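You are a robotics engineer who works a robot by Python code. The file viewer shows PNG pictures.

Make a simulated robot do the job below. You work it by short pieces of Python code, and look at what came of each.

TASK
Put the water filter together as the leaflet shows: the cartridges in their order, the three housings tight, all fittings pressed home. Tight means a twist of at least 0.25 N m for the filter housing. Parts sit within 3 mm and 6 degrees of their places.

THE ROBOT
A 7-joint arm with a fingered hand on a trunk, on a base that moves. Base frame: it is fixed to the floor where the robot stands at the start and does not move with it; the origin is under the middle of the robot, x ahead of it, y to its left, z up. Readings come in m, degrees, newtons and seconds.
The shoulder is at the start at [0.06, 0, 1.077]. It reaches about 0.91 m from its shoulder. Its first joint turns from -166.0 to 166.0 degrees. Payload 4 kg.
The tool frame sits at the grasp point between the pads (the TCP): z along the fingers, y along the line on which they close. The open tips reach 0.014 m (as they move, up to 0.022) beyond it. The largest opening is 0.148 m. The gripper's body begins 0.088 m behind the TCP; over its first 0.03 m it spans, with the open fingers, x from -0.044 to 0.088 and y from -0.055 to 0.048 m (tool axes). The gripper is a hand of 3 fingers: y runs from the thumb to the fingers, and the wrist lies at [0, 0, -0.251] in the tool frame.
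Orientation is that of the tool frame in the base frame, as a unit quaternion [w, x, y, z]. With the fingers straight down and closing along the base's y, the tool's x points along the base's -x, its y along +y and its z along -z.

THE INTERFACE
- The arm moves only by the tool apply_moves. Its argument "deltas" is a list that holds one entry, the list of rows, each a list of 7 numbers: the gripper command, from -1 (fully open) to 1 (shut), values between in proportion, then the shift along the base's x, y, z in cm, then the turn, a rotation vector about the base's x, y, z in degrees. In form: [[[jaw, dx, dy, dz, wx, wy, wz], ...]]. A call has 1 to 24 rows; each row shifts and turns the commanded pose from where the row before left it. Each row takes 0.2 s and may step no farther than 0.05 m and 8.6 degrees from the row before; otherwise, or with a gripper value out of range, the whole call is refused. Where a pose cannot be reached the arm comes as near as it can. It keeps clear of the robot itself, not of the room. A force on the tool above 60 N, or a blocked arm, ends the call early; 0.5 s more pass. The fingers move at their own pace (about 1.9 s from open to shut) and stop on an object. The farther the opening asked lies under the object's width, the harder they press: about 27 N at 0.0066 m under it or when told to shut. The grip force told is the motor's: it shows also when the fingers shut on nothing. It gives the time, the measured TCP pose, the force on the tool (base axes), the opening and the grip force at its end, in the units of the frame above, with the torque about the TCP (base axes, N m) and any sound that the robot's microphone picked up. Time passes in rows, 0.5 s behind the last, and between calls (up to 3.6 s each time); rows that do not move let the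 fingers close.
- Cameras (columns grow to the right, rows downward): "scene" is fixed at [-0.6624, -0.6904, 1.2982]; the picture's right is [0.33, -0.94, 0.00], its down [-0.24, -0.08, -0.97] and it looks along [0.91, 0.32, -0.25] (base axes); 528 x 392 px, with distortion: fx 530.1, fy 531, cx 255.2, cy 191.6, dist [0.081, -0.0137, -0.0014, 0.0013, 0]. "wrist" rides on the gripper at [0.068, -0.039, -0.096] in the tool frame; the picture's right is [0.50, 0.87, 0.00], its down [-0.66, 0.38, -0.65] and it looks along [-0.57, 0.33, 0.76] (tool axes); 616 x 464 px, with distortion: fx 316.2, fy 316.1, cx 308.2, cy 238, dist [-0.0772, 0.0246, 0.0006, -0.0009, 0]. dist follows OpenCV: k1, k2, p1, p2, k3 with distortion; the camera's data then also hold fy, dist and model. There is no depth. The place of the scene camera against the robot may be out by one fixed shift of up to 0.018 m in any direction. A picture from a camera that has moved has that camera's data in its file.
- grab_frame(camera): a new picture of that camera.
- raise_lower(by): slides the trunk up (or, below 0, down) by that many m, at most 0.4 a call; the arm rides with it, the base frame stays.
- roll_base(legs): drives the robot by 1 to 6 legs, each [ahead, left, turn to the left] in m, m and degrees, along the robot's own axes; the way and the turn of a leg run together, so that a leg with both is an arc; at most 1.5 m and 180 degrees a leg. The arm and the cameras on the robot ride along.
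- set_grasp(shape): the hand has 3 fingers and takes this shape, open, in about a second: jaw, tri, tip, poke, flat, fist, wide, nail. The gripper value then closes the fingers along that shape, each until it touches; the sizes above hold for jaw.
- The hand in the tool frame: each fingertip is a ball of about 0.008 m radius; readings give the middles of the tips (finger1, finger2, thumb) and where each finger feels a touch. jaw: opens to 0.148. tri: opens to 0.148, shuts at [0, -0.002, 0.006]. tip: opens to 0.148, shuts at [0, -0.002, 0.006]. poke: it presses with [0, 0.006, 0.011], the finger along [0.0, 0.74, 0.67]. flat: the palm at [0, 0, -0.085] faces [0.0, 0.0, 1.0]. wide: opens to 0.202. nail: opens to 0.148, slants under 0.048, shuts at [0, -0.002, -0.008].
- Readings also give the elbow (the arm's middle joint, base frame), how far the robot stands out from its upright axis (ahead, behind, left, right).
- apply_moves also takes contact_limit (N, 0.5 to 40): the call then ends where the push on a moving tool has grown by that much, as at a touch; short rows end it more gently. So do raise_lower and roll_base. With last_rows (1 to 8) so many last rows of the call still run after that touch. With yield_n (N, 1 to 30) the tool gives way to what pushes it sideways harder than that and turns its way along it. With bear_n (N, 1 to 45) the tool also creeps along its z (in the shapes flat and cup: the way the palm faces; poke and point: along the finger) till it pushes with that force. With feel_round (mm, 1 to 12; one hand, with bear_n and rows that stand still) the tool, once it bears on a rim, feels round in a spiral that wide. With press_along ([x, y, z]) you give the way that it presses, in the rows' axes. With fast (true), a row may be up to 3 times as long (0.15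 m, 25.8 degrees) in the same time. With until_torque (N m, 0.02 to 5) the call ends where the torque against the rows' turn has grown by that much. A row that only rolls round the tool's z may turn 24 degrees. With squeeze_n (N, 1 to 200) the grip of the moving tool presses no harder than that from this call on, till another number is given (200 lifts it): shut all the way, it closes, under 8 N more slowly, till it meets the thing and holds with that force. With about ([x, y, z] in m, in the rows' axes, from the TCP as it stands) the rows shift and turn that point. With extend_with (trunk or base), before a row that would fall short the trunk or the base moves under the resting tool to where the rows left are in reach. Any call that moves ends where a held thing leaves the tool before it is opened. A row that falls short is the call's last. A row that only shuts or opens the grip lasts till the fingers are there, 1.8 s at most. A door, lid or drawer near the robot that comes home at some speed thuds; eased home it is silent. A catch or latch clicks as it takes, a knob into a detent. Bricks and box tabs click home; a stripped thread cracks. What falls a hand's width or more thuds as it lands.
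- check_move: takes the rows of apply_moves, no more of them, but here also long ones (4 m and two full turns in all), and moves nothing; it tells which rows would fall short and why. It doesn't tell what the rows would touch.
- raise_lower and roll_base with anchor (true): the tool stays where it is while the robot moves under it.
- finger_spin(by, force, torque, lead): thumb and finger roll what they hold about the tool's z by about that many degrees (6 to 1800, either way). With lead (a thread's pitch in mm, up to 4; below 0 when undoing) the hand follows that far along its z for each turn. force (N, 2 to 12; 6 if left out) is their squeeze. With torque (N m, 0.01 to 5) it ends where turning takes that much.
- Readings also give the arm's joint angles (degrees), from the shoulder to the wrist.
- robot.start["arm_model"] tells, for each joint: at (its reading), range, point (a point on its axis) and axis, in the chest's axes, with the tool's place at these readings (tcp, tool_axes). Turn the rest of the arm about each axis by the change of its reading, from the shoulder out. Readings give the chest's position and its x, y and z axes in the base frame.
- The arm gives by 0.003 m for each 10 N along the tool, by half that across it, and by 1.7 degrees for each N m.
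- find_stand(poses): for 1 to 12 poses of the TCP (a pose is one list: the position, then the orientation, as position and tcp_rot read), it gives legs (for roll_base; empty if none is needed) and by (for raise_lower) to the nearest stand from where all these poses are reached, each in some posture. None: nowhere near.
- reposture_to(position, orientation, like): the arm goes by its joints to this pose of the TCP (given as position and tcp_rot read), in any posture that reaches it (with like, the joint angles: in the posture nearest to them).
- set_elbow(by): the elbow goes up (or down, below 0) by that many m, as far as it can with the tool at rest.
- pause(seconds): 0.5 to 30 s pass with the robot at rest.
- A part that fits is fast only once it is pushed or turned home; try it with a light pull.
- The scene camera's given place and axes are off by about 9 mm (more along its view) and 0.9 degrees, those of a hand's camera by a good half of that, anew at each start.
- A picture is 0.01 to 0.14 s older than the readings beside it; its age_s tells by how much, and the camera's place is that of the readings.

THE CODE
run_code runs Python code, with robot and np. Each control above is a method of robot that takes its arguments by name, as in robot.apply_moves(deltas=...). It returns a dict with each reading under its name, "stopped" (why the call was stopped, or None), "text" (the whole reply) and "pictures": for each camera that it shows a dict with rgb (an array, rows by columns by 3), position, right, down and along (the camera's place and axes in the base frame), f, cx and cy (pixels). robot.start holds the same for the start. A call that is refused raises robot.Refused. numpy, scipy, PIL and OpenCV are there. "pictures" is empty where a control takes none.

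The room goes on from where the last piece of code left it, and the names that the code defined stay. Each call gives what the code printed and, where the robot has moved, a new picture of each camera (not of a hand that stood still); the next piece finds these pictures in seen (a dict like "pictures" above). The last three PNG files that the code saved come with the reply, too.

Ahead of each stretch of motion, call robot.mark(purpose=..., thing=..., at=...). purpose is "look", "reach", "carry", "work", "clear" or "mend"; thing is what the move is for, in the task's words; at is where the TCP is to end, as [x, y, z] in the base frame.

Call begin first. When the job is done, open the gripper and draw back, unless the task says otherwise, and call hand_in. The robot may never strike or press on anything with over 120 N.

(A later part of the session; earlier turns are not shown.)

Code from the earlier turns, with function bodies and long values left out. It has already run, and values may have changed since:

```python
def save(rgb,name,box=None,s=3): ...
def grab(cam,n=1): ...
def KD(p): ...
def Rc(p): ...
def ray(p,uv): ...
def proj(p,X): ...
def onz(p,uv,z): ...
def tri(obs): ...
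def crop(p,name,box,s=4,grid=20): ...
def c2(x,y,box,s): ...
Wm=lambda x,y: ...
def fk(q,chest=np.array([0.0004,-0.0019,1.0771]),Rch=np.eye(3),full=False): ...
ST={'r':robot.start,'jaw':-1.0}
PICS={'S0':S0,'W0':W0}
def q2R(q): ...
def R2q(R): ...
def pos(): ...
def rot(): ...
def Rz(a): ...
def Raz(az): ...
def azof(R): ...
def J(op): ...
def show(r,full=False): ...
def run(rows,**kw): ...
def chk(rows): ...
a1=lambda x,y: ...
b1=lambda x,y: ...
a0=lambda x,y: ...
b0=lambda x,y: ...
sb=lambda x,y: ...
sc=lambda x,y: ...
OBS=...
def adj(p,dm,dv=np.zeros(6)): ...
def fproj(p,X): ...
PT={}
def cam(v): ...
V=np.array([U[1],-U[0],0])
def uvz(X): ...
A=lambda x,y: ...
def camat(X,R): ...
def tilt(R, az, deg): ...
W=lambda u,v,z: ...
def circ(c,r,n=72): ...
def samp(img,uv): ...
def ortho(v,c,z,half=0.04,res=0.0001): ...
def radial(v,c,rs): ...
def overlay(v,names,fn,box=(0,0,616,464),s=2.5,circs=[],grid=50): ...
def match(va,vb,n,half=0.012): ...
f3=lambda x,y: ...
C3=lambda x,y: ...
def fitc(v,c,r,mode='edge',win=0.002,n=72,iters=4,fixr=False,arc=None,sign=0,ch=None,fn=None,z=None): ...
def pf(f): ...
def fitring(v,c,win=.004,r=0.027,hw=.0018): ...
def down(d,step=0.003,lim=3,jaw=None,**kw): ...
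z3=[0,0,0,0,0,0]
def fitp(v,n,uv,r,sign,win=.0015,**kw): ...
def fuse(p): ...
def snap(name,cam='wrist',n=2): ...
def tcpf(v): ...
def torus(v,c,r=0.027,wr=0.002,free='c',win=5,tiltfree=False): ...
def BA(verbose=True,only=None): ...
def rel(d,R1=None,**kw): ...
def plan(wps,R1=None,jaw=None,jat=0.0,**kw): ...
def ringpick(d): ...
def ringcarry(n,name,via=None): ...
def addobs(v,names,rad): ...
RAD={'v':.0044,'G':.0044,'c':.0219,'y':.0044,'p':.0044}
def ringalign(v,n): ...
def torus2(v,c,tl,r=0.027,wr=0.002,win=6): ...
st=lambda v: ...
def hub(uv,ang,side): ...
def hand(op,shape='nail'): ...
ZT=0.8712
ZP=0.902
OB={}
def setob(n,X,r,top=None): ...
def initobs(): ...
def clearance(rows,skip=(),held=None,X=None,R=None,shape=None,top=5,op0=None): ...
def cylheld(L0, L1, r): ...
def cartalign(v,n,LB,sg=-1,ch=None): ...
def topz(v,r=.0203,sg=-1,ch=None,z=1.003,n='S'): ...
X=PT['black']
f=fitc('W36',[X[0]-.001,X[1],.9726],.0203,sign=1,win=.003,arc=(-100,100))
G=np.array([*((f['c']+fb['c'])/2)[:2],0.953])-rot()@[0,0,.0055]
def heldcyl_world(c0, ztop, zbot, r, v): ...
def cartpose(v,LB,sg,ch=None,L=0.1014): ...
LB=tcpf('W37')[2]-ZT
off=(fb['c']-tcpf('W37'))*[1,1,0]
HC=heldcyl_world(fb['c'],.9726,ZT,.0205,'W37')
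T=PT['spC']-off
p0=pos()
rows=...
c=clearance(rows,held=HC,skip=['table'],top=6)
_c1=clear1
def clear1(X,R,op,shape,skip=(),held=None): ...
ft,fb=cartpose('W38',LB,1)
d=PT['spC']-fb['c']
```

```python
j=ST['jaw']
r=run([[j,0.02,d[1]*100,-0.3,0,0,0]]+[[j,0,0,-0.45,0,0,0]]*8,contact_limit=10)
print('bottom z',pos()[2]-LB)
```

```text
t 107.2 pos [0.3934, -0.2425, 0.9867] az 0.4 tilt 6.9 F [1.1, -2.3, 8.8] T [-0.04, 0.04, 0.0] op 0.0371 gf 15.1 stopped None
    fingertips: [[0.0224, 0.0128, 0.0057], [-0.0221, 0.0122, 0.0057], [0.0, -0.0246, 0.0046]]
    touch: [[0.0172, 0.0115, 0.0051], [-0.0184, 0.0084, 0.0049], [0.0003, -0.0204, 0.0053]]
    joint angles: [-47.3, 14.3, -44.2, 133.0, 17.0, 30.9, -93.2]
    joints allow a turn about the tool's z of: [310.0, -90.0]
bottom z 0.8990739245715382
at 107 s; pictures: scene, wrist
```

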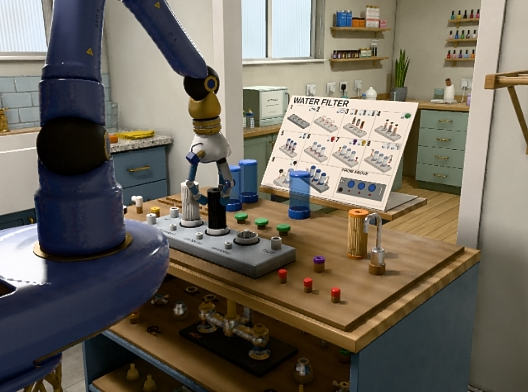

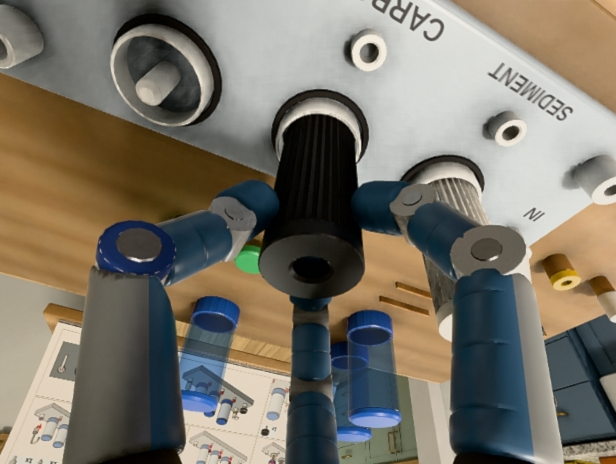

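```python
cs=cam('S0'); fb_=onz(cs,sc(1097,895),ZT); print('faucet base',fb_,uvz(fb_))
print(tri([(cs,sc(1100,718)),(cam('W1'),Wm(95,340))]), tri([(cs,sc(1007,580)),(cam('W1'),Wm(40,300))]))
PT['faucet']=np.array([fb_[0],fb_[1],0.995]); setob('faucet',PT['faucet'],.018); setob('spout',PT['faucet']-.035*V,.025)
setob('black',[*PT['spC'][:2],1.002],.0205); OB.pop('spC',None)
X=PT['orange']
for az in (-90,-70,-50,-30,-10,10,30):
    o=clear1(np.array([X[0],X[1],.958]),Raz(az),.058,'jaw',skip=['orange']); print(az,sorted([(round(d*1000),n,l) for n,(d,l) in o.items()])[:3])
```

```text
faucet base [ 0.348  -0.6044  0.8712] [-0.4136  0.5615  0.8712]
(array([ 0.3425, -0.6032,  0.9197]), [array([-0.1,  0.1]), array([-0.2,  0.1])]) (array([ 0.2986, -0.5842,  0.9679]), [array([ 0., -0.]), array([ 0., -0.])])
-90 [(41, 'faucet', 'f2mid'), (47, 'spout', 'thprox'), (72, 'table', 'f1tip')]
-70 [(27, 'spout', 'thprox'), (32, 'faucet', 'thmid'), (72, 'table', 'f1tip')]
-50 [(13, 'faucet', 'thprox'), (15, 'spout', 'thprox'), (72, 'table', 'f1tip')]
-30 [(0, 'faucet', 'thmid'), (15, 'spout', 'thprox'), (72, 'table', 'f1tip')]
-10 [(4, 'faucet', 'thmid'), (29, 'spout', 'thprox'), (72, 'table', 'f1tip')]
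10 [(21, 'faucet', 'thmid'), (46, 'spout', 'cam'), (72, 'table', 'f1tip')]
30 [(41, 'faucet', 'thmid'), (46, 'spout', 'cam'), (72, 'table', 'f1tip')]
at 107 s; pictures: none, as the robot has not moved
```

```python
PT['faucet']=np.array([0.343,-0.603,1.0]); setob('faucet',PT['faucet'],.016); setob('spout',PT['faucet']-.03*V,.025)
p0=pos()
rel_=[[j,0,0,0.2,0,0,0],[J(0.06)]+z3]
rows=plan([[p0[0]-.003,p0[1],1.045],[X[0],X[1]+.05,1.035],[X[0],X[1],0.997]],Raz(20),jaw=J(0.06),v=0.045,rad=.035,rotspan=(.15,.9),p0=p0-[0,0,.0006]); print(len(rows),chk(rel_+rows)); c=clearance(rows,op0=.06); assert c>.003
robot.mark(purpose='clear',thing='carbon cartridge',at=[float(p0[0]),float(p0[1]),1.04])
r=run(rel_)
robot.mark(purpose='reach',thing='mineral cartridge',at=[float(X[0]),float(X[1]),0.958])
r=run(rows); snap('W39',n=2); overlay('W39',['orange'],'a.png',circs=[([X[0],X[1],.9726],.0203)])
f=fitc('W39',[X[0],X[1],.9726],.0203,win=.003,arc=(-80,120)); print(pf(f))
fb=fitc('W39',[X[0],X[1],ZT],.0203,win=.003,arc=(140,260),fixr=True); print(pf(fb),tcpf('W39'))
```

```text
10 every row is in reach
clearance mm: black 8 (thtip, row 1), orange 18 (f1tip, row 10), faucet 42 (thtip, row 10), white 42 (f1mid, row 1), colC 58 (f1tip, row 1)
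t 108.6 pos [0.3922, -0.2415, 0.9857] az 0.3 tilt 6.8 F [-0.1, 0.2, -0.3] T [-0.02, 0.01, -0.01] op 0.0603 gf 0.0 stopped None
    fingertips: [[0.032, 0.0181, 0.0065], [-0.0323, 0.0189, 0.005], [-0.0004, -0.0387, 0.0051]]
    joint angles: [-47.3, 14.2, -44.1, 133.2, 17.0, 30.9, -93.2]
    joints allow a turn about the tool's z of: [310.0, -90.0]
t 111.1 pos [0.416, -0.5555, 0.9968] az 19.9 tilt 0.1 F [0.2, -0.1, 0.2] T [-0.01, -0.01, 0.0] op 0.0607 gf 0.0 stopped None
    fingertips: [[0.033, 0.0201, 0.0053], [-0.0315, 0.019, 0.0057], [-0.0004, -0.0387, 0.0051]]
    joint angles: [4.2, 46.9, -36.9, 78.2, 29.0, 64.5, -148.2]
    joints allow a turn about the tool's z of: [340.0, -70.0]
c [ 0.4185 -0.5545  0.9726] r 20.25 n 33 rms 0.17 uv [310.5 210. ]
c [ 0.42   -0.5542  0.8712] r 20.30 n 14 rms 0.19 uv [309.8 129.6] [ 0.4155 -0.5553  0.9976]
at 111 s; pictures: scene, wrist, a.png
```

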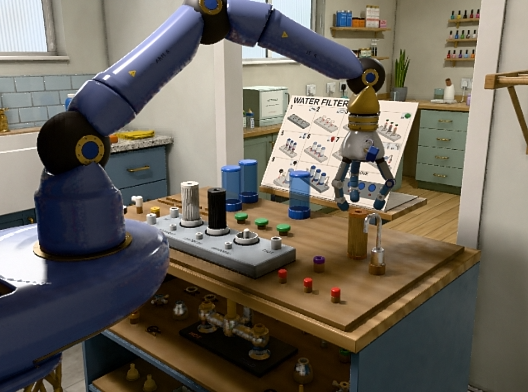

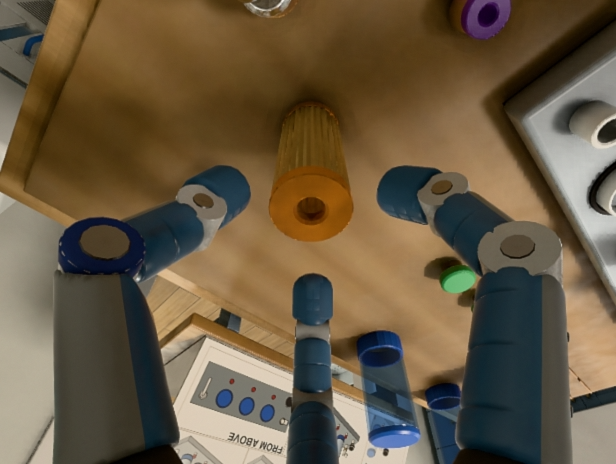

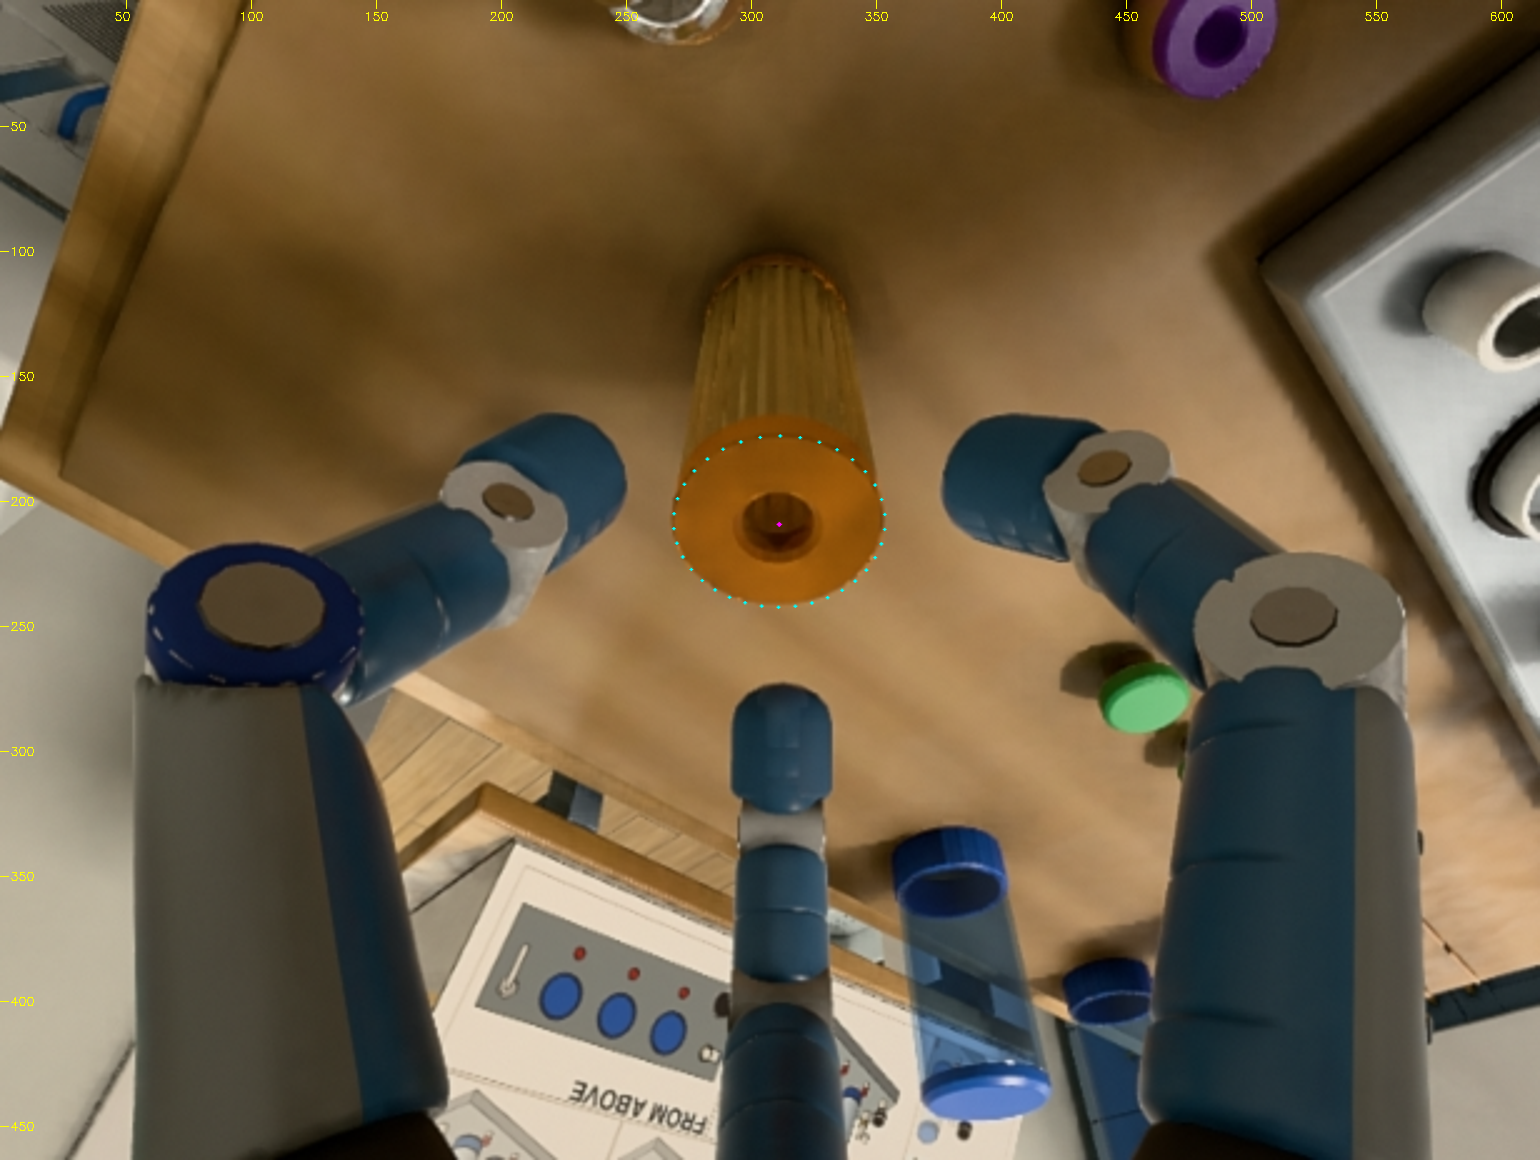

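```python
g=fitc('W39',PT['purple'],.0044,sign=1,win=.003); print(pf(g))
OBS['W39']={'orange':fitc('W39',[f['c'][0],f['c'][1],.971],.007,win=.0012)['uv']}
p0=pos(); rows=plan([p0+[.0015,.0005,-.012],p0+[.0015,.0005,-.039]],None,v=0.02,nmin=3)
r=run(rows); r=run([[1]+z3],squeeze_n=15); snap('W40',n=1)
LB=tcpf('W40')[2]-ZT; ft,fb=cartpose('W40',LB,0); off=(fb['c']-tcpf('W40'))*[1,1,0]; print(off)
HC=heldcyl_world(fb['c'],.9726,ZT,.0205,'W40'); OB.pop('orange'); T=PT['spM']-off; p0=pos()
rows=plan([[p0[0],p0[1]+.005,1.035],[T[0]+.01,T[1]-.03,1.04],[T[0],T[1],1.035],[T[0],T[1],0.935+LB]],Raz(0),v=0.04,rad=.04,rotspan=(.3,.9)); print(len(rows),chk(rows)); c=clearance(rows,held=HC,skip=['table'],top=6)
```

```text
c [ 0.3167 -0.4922  0.8988] r 5.50 n 69 rms 0.12 uv [488.1  14.6]
t 112.1 pos [0.4179, -0.5531, 0.9575] az 19.9 tilt 0.1 F [-0.2, -0.3, -0.3] T [0.0, -0.01, 0.0] op 0.0607 gf 0.1 stopped None
    fingertips: [[0.033, 0.0201, 0.0053], [-0.0315, 0.019, 0.0057], [-0.0004, -0.0387, 0.0051]]
    joint angles: [4.8, 49.7, -34.7, 80.0, 30.1, 59.7, -148.6]
    joints allow a turn about the tool's z of: [340.0, -70.0]
t 113.6 pos [0.4179, -0.5531, 0.9576] az 19.9 tilt 0.1 F [0.1, -0.4, 0.0] T [-0.02, -0.02, 0.01] op 0.0389 gf 13.0 stopped None
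    mean force: [-0.11, 0.12, 0.1]
    fingertips: [[0.0207, 0.0118, 0.0061], [-0.0225, 0.0128, 0.0057], [0.0002, -0.028, 0.0065]]
    touch: [[0.0162, 0.0086, 0.0059], [-0.0181, 0.0085, 0.0058], [-0.0023, -0.0224, 0.0065]]
    joint angles: [4.8, 49.7, -34.7, 80.0, 30.1, 59.7, -148.6]
    joints allow a turn about the tool's z of: [340.0, -70.0]
top c [ 0.4182 -0.5555  0.9726] r 19.98 n 38 rms 0.13 uv [306.2 264.6] [ 0.0004 -0.0026  0.0147] by size [ 0.0013 -0.0023  0.0138]
bottom c [ 0.4219 -0.5545  0.8712] r 20.30 n 16 rms 0.18 uv [307.5 152.4] [ 0.0041 -0.0017 -0.0867]
[ 0.0041 -0.0017 -0.    ]
10 every row is in reach
clearance mm: spM 10 (held, row 10), colM 20 (held, row 10), OUT 32 (held, row 8), plate 33 (held, row 10), vM 36 (held, row 10), faucet 37 (thprox, row 1)
at 114 s; pictures: scene, wrist
```

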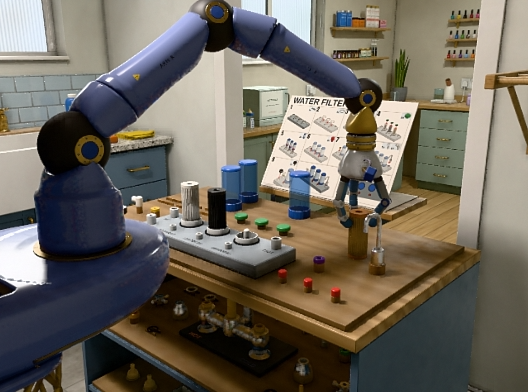

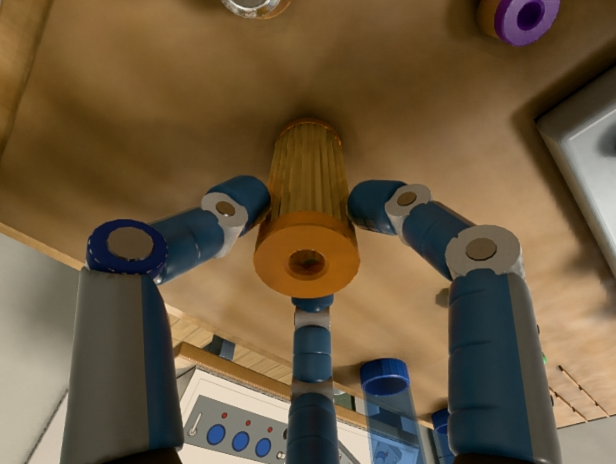

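```python
T=PT['spM']-Rz(-20)@np.array([.002,-.002,0])
rows=plan([[p0[0],p0[1]+.005,1.035],[T[0]+.01,T[1]-.03,1.04],[T[0],T[1],1.035],[T[0],T[1],0.935+LB]],Raz(0),v=0.04,rad=.04,rotspan=(.3,.9))
robot.mark(purpose='carry',thing='mineral cartridge',at=[float(T[0]),float(T[1]),float(ZP+LB)])
r=run(rows); snap('W41',n=2); addobs('W41',['vS','vC','vM','OUT'],RAD); BA(False,['spM']); ft,fb=cartpose('W41',LB,0); d=PT['spM']-fb['c']; print(d,'cmd-meas',np.array([T[0],T[1],0.935+LB])-pos())
overlay('W41',['spM'],'a.png',(200,40,430,320),4.5,circs=[(ft['c'],ft['r']),(fb['c'],.0203),(PT['colM'],.022)])
```

```text
t 116.1 pos [0.3553, -0.325, 1.0202] az 0.3 tilt 0.3 F [0.4, 0.1, -1.0] T [-0.01, -0.01, -0.03] op 0.0386 gf 15.5 stopped None
    fingertips: [[0.0193, 0.0108, 0.0048], [-0.0211, 0.013, 0.0043], [-0.0002, -0.0283, 0.0048]]
    touch: [[0.0158, 0.0083, 0.0046], [-0.0178, 0.0096, 0.0048], [-0.0008, -0.0229, 0.0053]]
    joint angles: [-35.8, 15.0, -50.1, 125.0, 16.2, 46.3, -108.5]
    joints allow a turn about the tool's z of: [330.0, -70.0]
  + vS c [ 0.3798 -0.1389  0.9127] r 4.23 n 72 rms 0.14 uv [556.6 169.9] [ 1.3 -0.1  0. ]
  + vC c [ 0.3433 -0.2214  0.9127] r 4.26 n 72 rms 0.11 uv [467.  118.1] [ 1.1 -0.3  0. ]
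  + vM c [ 0.3068 -0.3039  0.9127] r 4.40 n 72 rms 0.13 uv [347.9  53.3] [ 1.  -0.5  0. ]
  + OUT c [ 0.3369 -0.3995  0.9228] r 7.53 n 72 rms 0.09 uv [190.8 110. ] [ 0.9 -0.8  0. ]
BA cost 49.7, largest change r3 0.3 mm w [-1.1 -5.4 -7.2] [-0.49 -0.16 -0.41]
spM [ 0.3574 -0.3261  0.9272] [0.5 0.4 0.8] uvz [-0.155   0.4583  0.9272]
top c [ 0.3551 -0.3268  1.0358] r 19.86 n 32 rms 0.12 uv [304.9 266. ] [-0.0008 -0.0027  0.0147] by size [ 0.0007 -0.0027  0.0132]
bottom c [ 0.3561 -0.325   0.9344] r 20.30 n 21 rms 0.20 uv [309.9 148.5] [ 0.0002 -0.0008 -0.0867]
[ 0.0013 -0.0012 -0.0072] cmd-meas [0.0007 0.0015 0.0015]
at 116 s; pictures: scene, wrist, a.png
```

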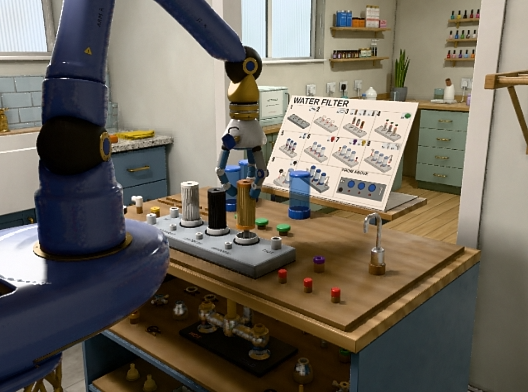

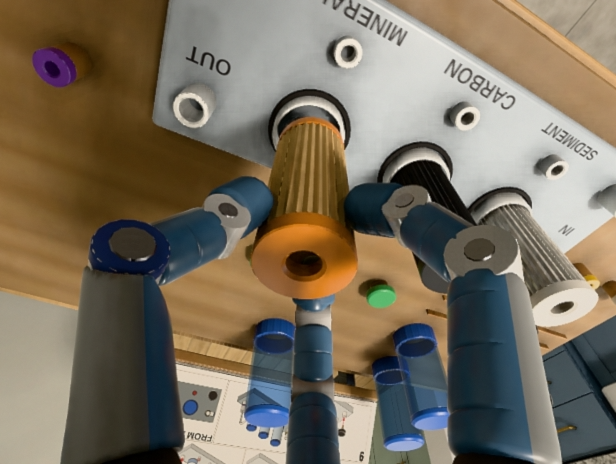

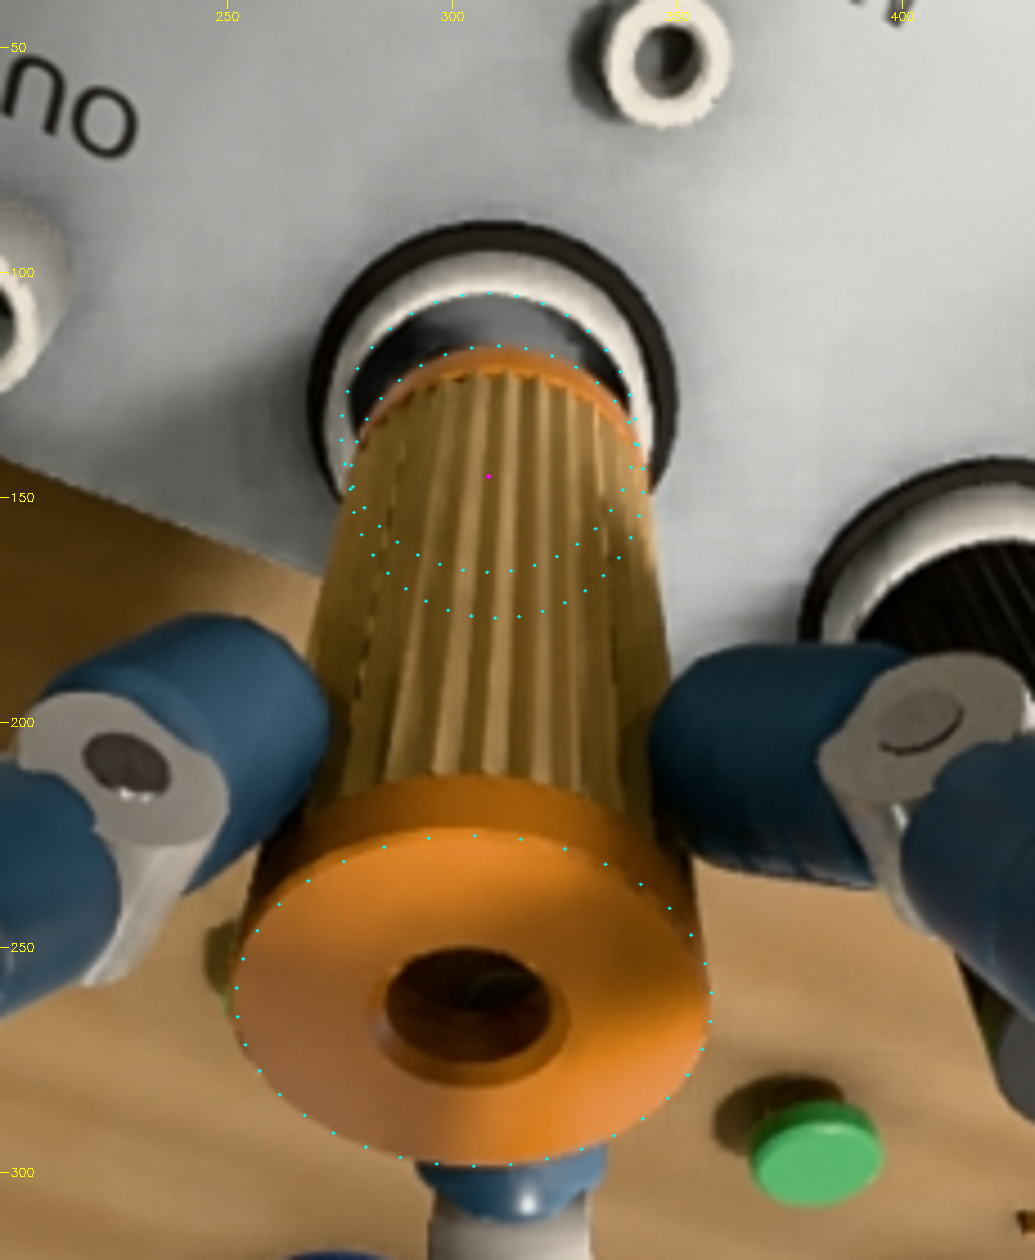

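```python
j=ST['jaw']
r=run([[j,d[0]*100,d[1]*100,-0.3,0,0,0]]+[[j,0,0,-0.44,0,0,0]]*8,contact_limit=10)
print('bottom z',pos()[2]-LB)
for v in ('W26','W19','W24','W21','W39'):
    for n in ('g1','g2','g3'):
        uv=fproj(cam(v),PT[n]); az=azof(PICS[v]['Rt'])
        if 20<uv[0]<600 and 20<uv[1]<440: print(v,n,pf(fitc(v,PT[n],.016,sign=-1,ch=[-.5,1,-.5],win=.003,arc=(az-100,az+100))))
crop(PICS['W21'],'a.png',(180,320,440,400),6); crop(PICS['S0'],'b.png',(225,200,300,245),16,10)
```

```text
t 118.7 pos [0.3594, -0.3247, 0.9876] az -0.0 tilt 0.2 F [-1.0, 1.3, 3.7] T [-0.01, 0.02, 0.02] op 0.039 gf 15.0 stopped stopped in row 9: the force on the tool changed by as much as was asked; the commanded pose now lies on the row's line, as far along as the tool got
    fingertips: [[0.0184, 0.0115, 0.0042], [-0.0225, 0.0134, 0.0048], [-0.0002, -0.0283, 0.0048]]
    touch: [[0.0153, 0.008, 0.0053], [-0.0182, 0.0084, 0.0053], [-0.0011, -0.0232, 0.0054]]
    joint angles: [-31.3, 19.9, -45.9, 126.5, 21.9, 41.5, -112.9]
    joints allow a turn about the tool's z of: [330.0, -70.0]
    stopped in row 9: the force on the tool changed by as much as was asked; the commanded pose now lies on the row's line, as far along as the tool got
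bottom z 0.9008706095756885
W26 g1 c [ 0.5579 -0.2403  0.8931] r 16.79 n 34 rms 0.36 uv [478.2 295.9]
W26 g2 c [ 0.5303 -0.3042  0.8931] r 16.47 n 36 rms 0.33 uv [406.1 296.6]
W26 g3 c [ 0.5024 -0.3683  0.8931] r 16.41 n 39 rms 0.27 uv [331.9 296.8]
W19 g1 c [ 0.5594 -0.2402  0.8931] r 15.98 n 35 rms 0.27 uv [394.2 335.7]
W19 g2 c [ 0.5309 -0.3046  0.8931] r 17.10 n 12 rms 0.18 uv [311.4 335.9]
W19 g3 c [ 0.503  -0.3687  0.8931] r 15.68 n 33 rms 0.24 uv [229.3 335.4]
W24 g1 None
W24 g2 c [ 0.5322 -0.3047  0.8931] r 15.80 n 33 rms 0.28 uv [416.8 339. ]
W24 g3 c [ 0.5022 -0.3689  0.8931] r 16.97 n 21 rms 0.27 uv [334.3 338.2]
W21 g1 c [ 0.56   -0.2406  0.8931] r 15.58 n 33 rms 0.28 uv [398.6 371.2]
W21 g2 c [ 0.5309 -0.3047  0.8931] r 17.16 n 11 rms 0.17 uv [311.9 371.2]
W21 g3 c [ 0.5036 -0.369   0.8931] r 15.49 n 33 rms 0.28 uv [226.1 370.8]
W39 g1 None
W39 g2 None
W39 g3 c [ 0.5039 -0.3663  0.8931] r 16.70 n 33 rms 0.29 uv [458.4 281.8]
at 119 s; pictures: scene, wrist, a.png, b.png
```

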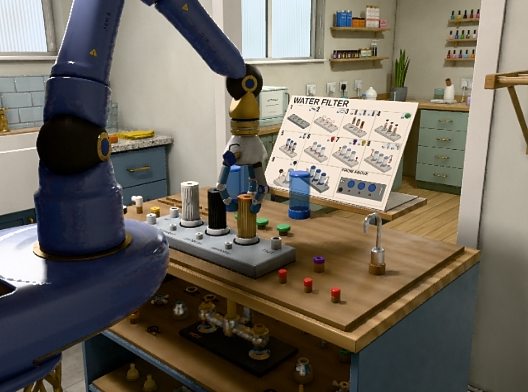

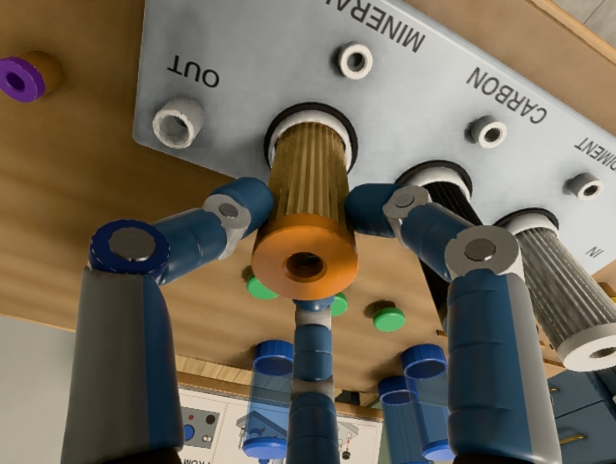

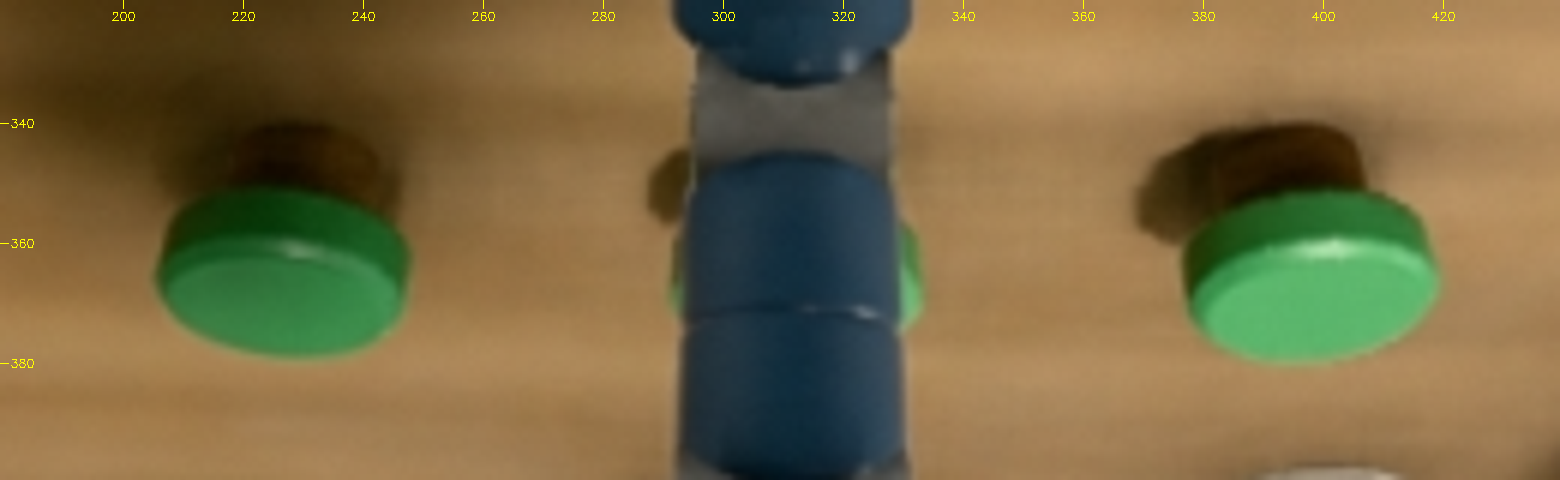

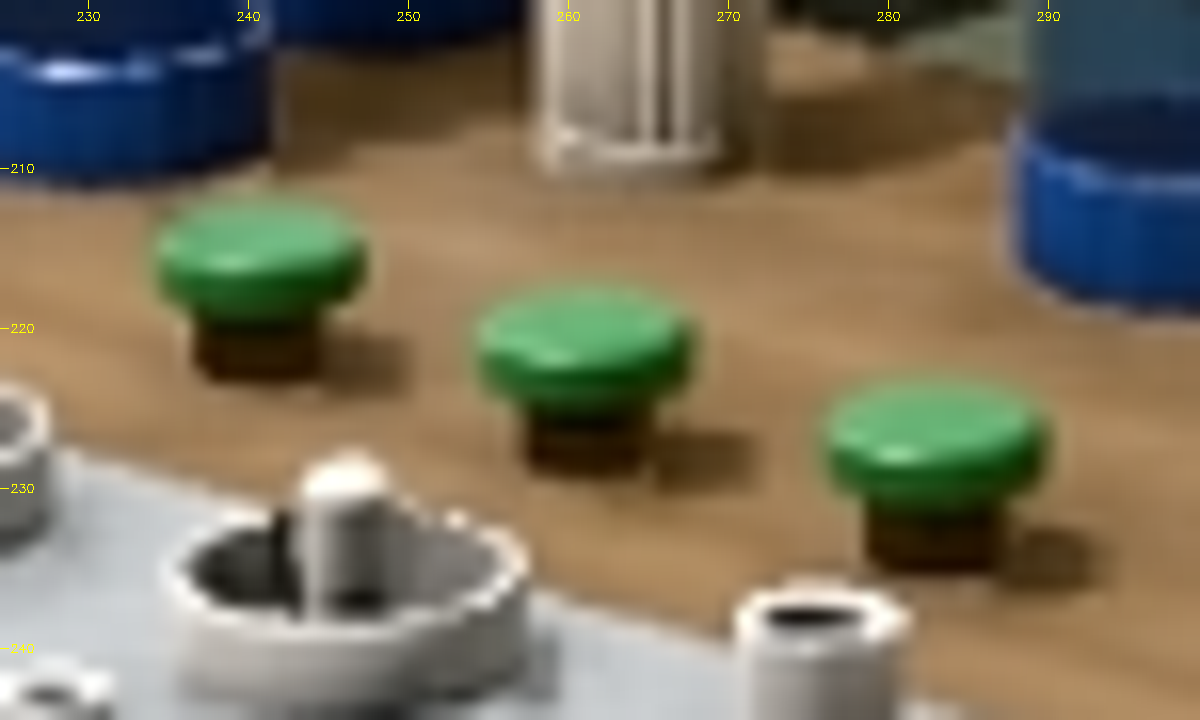

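```python
setob('orange',[*PT['spM'][:2],1.002],.0205); OB.pop('spM',None)
for n,xy in (('g1',(0.5587,-0.2403)),('g2',(0.5307,-0.3045)),('g3',(0.5027,-0.3686))): GP_=globals().setdefault('CAP',{}); CAP[n]=np.array([*xy,0.893]); setob(n,CAP[n],.0165)
X=CAP['g3']; p0=pos()
rel_=[[j,0,0,0.1,0,0,0],[J(0.056)]+z3]
rows=plan([[p0[0],p0[1],1.04],[X[0]-.02,X[1]+.005,1.0],[X[0],X[1],0.95],[X[0],X[1],0.92]],Raz(-10),jaw=J(0.048),jat=.4,v=0.04,rad=.03,rotspan=(.15,.8)); print(len(rows),chk(rel_+rows)); c=clearance(rows,op0=.056); assert c>.003
robot.mark(purpose='clear',thing='mineral cartridge',at=[float(p0[0]),float(p0[1]),1.04])
r=run(rel_)
robot.mark(purpose='reach',thing='green cap',at=[float(X[0]),float(X[1]),0.896])
r=run(rows); snap('W42',n=2)
def capfit(v,c,r=.016,win=.003):
    az=azof(PICS[v]['Rt']); return fitc(v,c,r,sign=-1,ch=[-.5,1,-.5],win=win,arc=(az-95,az+95))
f=capfit('W42',X); print(pf(f),f['c']-tcpf('W42'),'cmd-meas',np.array([X[0],X[1],.92])-pos())
overlay('W42',[],'a.png',(230,130,400,290),7,circs=[(f['c'],f['r']),(f['c']-[0,0,.008],f['r'])],grid=20)
```

```text
9 every row is in reach
clearance mm: orange -5 (thtip, row 2), g3 17 (f2tip, row 9), g2 32 (f1tip, row 9), table 34 (f1tip, row 9), black 39 (f1mid, row 1)
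Traceback (most recent call last):
  File "code78", line 6, in <module>
    rows=plan([[p0[0],p0[1],1.04],[X[0]-.02,X[1]+.005,1.0],[X[0],X[1],0.95],[X[0],X[1],0.92]],Raz(-10),jaw=J(0.048),jat=.4,v=0.04,rad=.03,rotspan=(.15,.8)); print(len(rows),chk(rel_+rows)); c=clearance(rows,op0=.056); assert c>.003
                                                                                                                                                                                                                                 ^^^^^^
AssertionError
at 119 s; pictures: scene, wrist
```

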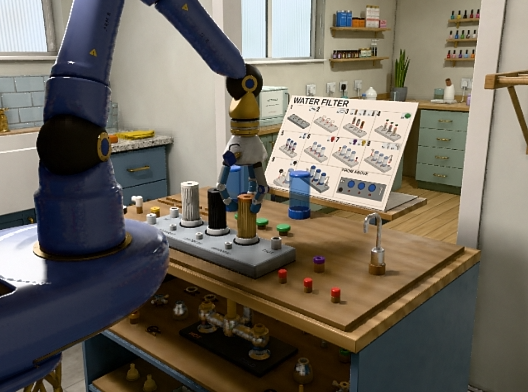

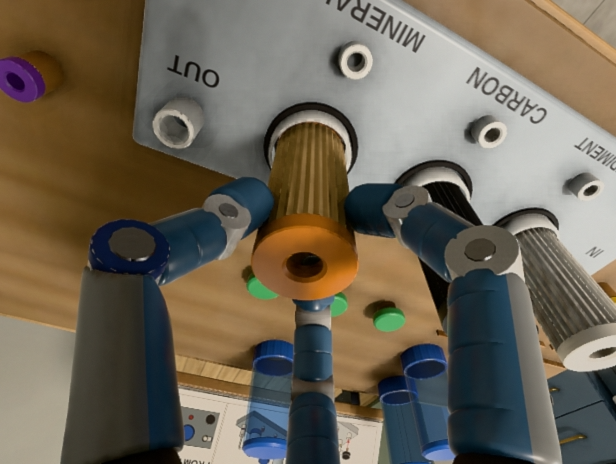

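```python
def tocap(X,az=-10,op=.048):
    p0=pos(); return plan([[p0[0],p0[1],1.045],[X[0]-.03,X[1]+.008,1.035],[X[0],X[1],0.97],[X[0],X[1],0.92]],Raz(az),jaw=J(op),jat=.4,v=0.04,rad=.03,rotspan=(.15,.8))
rows=tocap(X); print(len(rows),chk(rel_+rows)); c=clearance(rows,op0=.056); assert c>.003
robot.mark(purpose='clear',thing='mineral cartridge',at=[float(p0[0]),float(p0[1]),1.04])
r=run(rel_)
robot.mark(purpose='reach',thing='green cap',at=[float(X[0]),float(X[1]),0.896])
r=run(rows); snap('W42',n=2)
def capfit(v,c,r=.016,win=.003):
    az=azof(PICS[v]['Rt']); return fitc(v,c,r,sign=-1,ch=[-.5,1,-.5],win=win,arc=(az-95,az+95))
f=capfit('W42',X); print(pf(f),f['c']-tcpf('W42'),'cmd-meas',np.array([X[0],X[1],.92])-pos())
overlay('W42',[],'a.png',(230,130,400,290),7,circs=[(f['c'],f['r']),(f['c']-[0,0,.008],f['r'])],grid=20)
```

```text
9 every row is in reach
clearance mm: orange -5 (thtip, row 2), g3 17 (f2tip, row 9), g2 32 (f1tip, row 9), table 34 (f1tip, row 9), black 39 (f1mid, row 1)
Traceback (most recent call last):
  File "code79", line 4, in <module>
    rows=tocap(X); print(len(rows),chk(rel_+rows)); c=clearance(rows,op0=.056); assert c>.003
                                                                                       ^^^^^^
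AssertionError
at 119 s; pictures: scene, wrist
```

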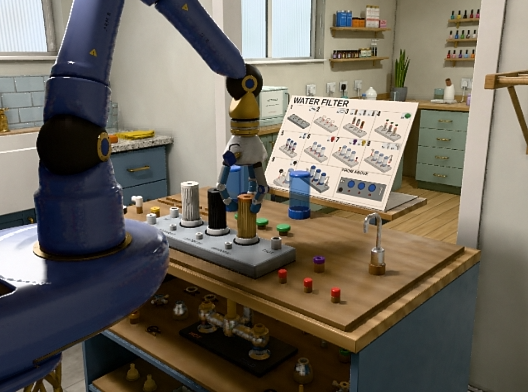

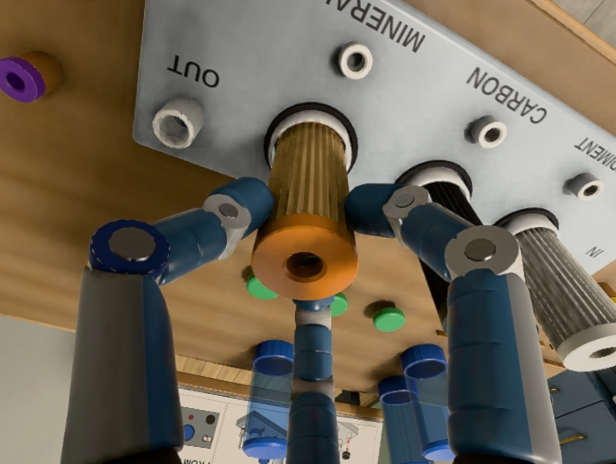

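```python
def withjaw(rows,j0,j1=None,jat=0):
    for i,r_ in enumerate(rows): r_[0]=float(j0 if (j1 is None or i<int(jat*len(rows))) else j1)
    return rows
def tocap(X,az=-10,op=.048,j0=None,p0=None):
    p0=pos() if p0 is None else p0
    return withjaw(plan([[p0[0],p0[1],1.04],[X[0]-.03,X[1]+.008,1.025],[X[0],X[1],0.97],[X[0],X[1],0.92]],Raz(az),v=0.04,rad=.025,rotspan=(.15,.8),p0=p0),ST['jaw'] if j0 is None else j0,J(op),.4)
rows=tocap(X,j0=J(.056)); print(len(rows),chk(rel_+rows)); c=clearance(rows,op0=.056); assert c>.003
robot.mark(purpose='clear',thing='mineral cartridge',at=[float(p0[0]),float(p0[1]),1.04])
r=run(rel_)
robot.mark(purpose='reach',thing='green cap',at=[float(X[0]),float(X[1]),0.896])
r=run(rows); snap('W42',n=2)
def capfit(v,c,r=.016,win=.003):
    az=azof(PICS[v]['Rt']); return fitc(v,c,r,sign=-1,ch=[-.5,1,-.5],win=win,arc=(az-95,az+95))
f=capfit('W42',X); print(pf(f),f['c']-tcpf('W42'),'cmd-meas',np.array([X[0],X[1],.92])-pos())
overlay('W42',[],'a.png',(230,130,400,290),7,circs=[(f['c'],f['r']),(f['c']-[0,0,.008],f['r'])],grid=20)
```

```text
9 every row is in reach
clearance mm: orange 4 (thtip, row 2), g3 17 (f1tip, row 9), g2 32 (f1tip, row 9), table 34 (f1tip, row 9), black 39 (f1mid, row 1)
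t 120.1 pos [0.3594, -0.3248, 0.9874] az -0.0 tilt 0.3 F [0.2, 0.0, 0.4] T [0.02, -0.01, 0.03] op 0.0565 gf 0.0 stopped None
    fingertips: [[0.0316, 0.0176, 0.0057], [-0.0312, 0.0178, 0.0066], [-0.0003, -0.0359, 0.0054]]
    joint angles: [-31.3, 20.0, -45.9, 126.5, 22.0, 41.5, -113.0]
    joints allow a turn about the tool's z of: [330.0, -70.0]
t 122.3 pos [0.5011, -0.3665, 0.9189] az -9.8 tilt 0.2 F [-0.7, 1.1, -0.2] T [0.0, -0.01, 0.01] op 0.0481 gf 0.1 stopped None
    fingertips: [[0.0281, 0.0153, 0.0058], [-0.0276, 0.0158, 0.0062], [-0.0003, -0.0322, 0.0065]]
    joint angles: [-21.0, 47.2, -36.1, 95.3, 34.7, 49.2, -103.4]
    joints allow a turn about the tool's z of: [290.0, -140.0]
c [ 0.5018 -0.367   0.893 ] r 16.85 n 35 rms 0.13 uv [312.  204.8] [ 0.0007 -0.0004 -0.026 ] cmd-meas [ 0.0016 -0.0021  0.0011]
at 122 s; pictures: scene, wrist, a.png
```

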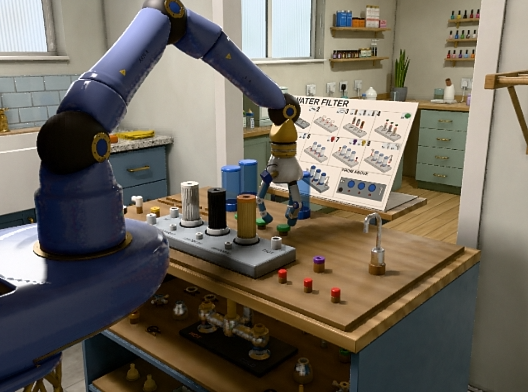

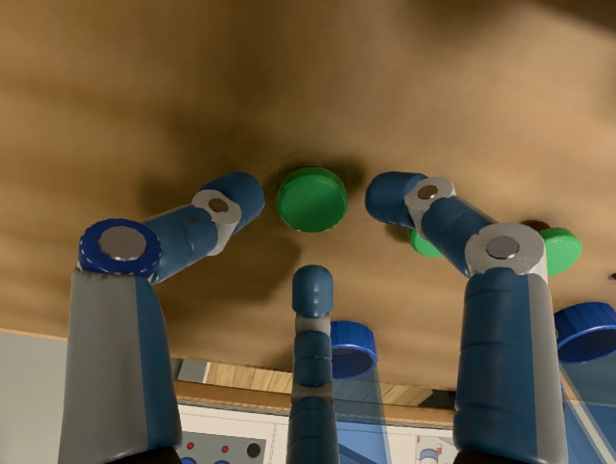

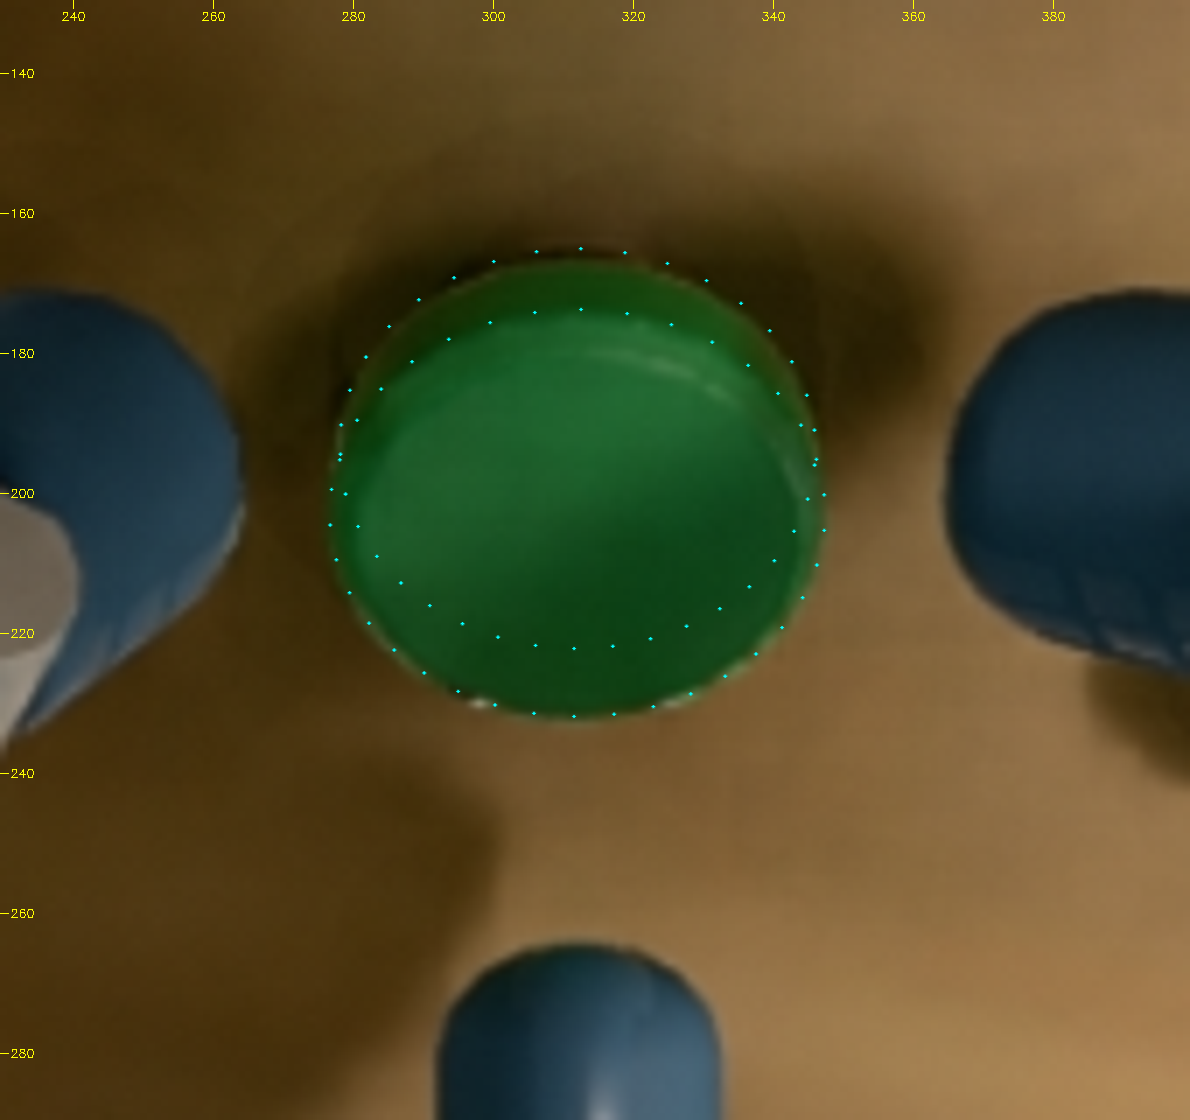

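```python
d=f['c']-tcpf('W42'); dz=0.8975-tcpf('W42')[2]; j=ST['jaw']
r=run([[j,d[0]*50,d[1]*50,dz*60,0,0,0],[j,0,0,dz*40,0,0,0]]); r=run([[1]+z3],squeeze_n=15); snap('W43',n=1)
f=capfit('W43',X); print(pf(f),f['c']-tcpf('W43'))
r=run([[1,0,0,0.5,0,0,0]]*4,contact_limit=10); snap('W44',n=1); snap('S44','scene',2)
crop(PICS['S44'],'a.png',(255,195,310,245),16,10)
```

```text
t 123.1 pos [0.5014, -0.3672, 0.8979] az -9.8 tilt 0.2 F [-0.5, 0.4, 0.3] T [-0.03, -0.01, 0.01] op 0.0481 gf 0.0 stopped None
    fingertips: [[0.0281, 0.0153, 0.0058], [-0.0276, 0.0158, 0.0062], [-0.0003, -0.0322, 0.0065]]
    joint angles: [-20.8, 49.6, -35.8, 95.6, 37.3, 47.3, -105.3]
    joints allow a turn about the tool's z of: [290.0, -140.0]
t 124.4 pos [0.5016, -0.3674, 0.8978] az -9.8 tilt 0.1 F [0.7, 0.1, -0.3] T [0.03, -0.06, -0.01] op 0.0303 gf 10.5 stopped None
    mean force: [0.42, 0.01, 0.49]
    fingertips: [[0.0196, 0.0115, 0.0042], [-0.0183, 0.0112, 0.0061], [0.0002, -0.0216, 0.0053]]
    touch: [[0.0151, 0.0084, 0.0047], [-0.014, 0.0094, 0.0059], [-0.0003, -0.0172, 0.0043]]
    joint angles: [-20.9, 49.6, -35.8, 95.6, 37.3, 47.2, -105.2]
    joints allow a turn about the tool's z of: [290.0, -140.0]
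c [ 0.5019 -0.3668  0.893 ] r 16.81 n 34 rms 0.15 uv [313.6 234.4] [ 0.001   0.0005 -0.0043]
t 125.6 pos [0.5019, -0.3684, 0.9188] az -9.9 tilt 0.1 F [0.6, -0.5, -0.2] T [0.01, -0.02, -0.01] op 0.0291 gf 10.1 stopped None
    fingertips: [[0.0196, 0.0115, 0.0042], [-0.0183, 0.0112, 0.0061], [0.0002, -0.0215, 0.006]]
    touch: [[0.0147, 0.0079, 0.0052], [-0.0135, 0.0088, 0.0059], [0.0013, -0.0158, 0.0054]]
    joint angles: [-21.6, 47.3, -36.9, 95.5, 35.5, 49.4, -104.0]
    joints allow a turn about the tool's z of: [290.0, -140.0]
at 126 s; pictures: scene, wrist, a.png
```

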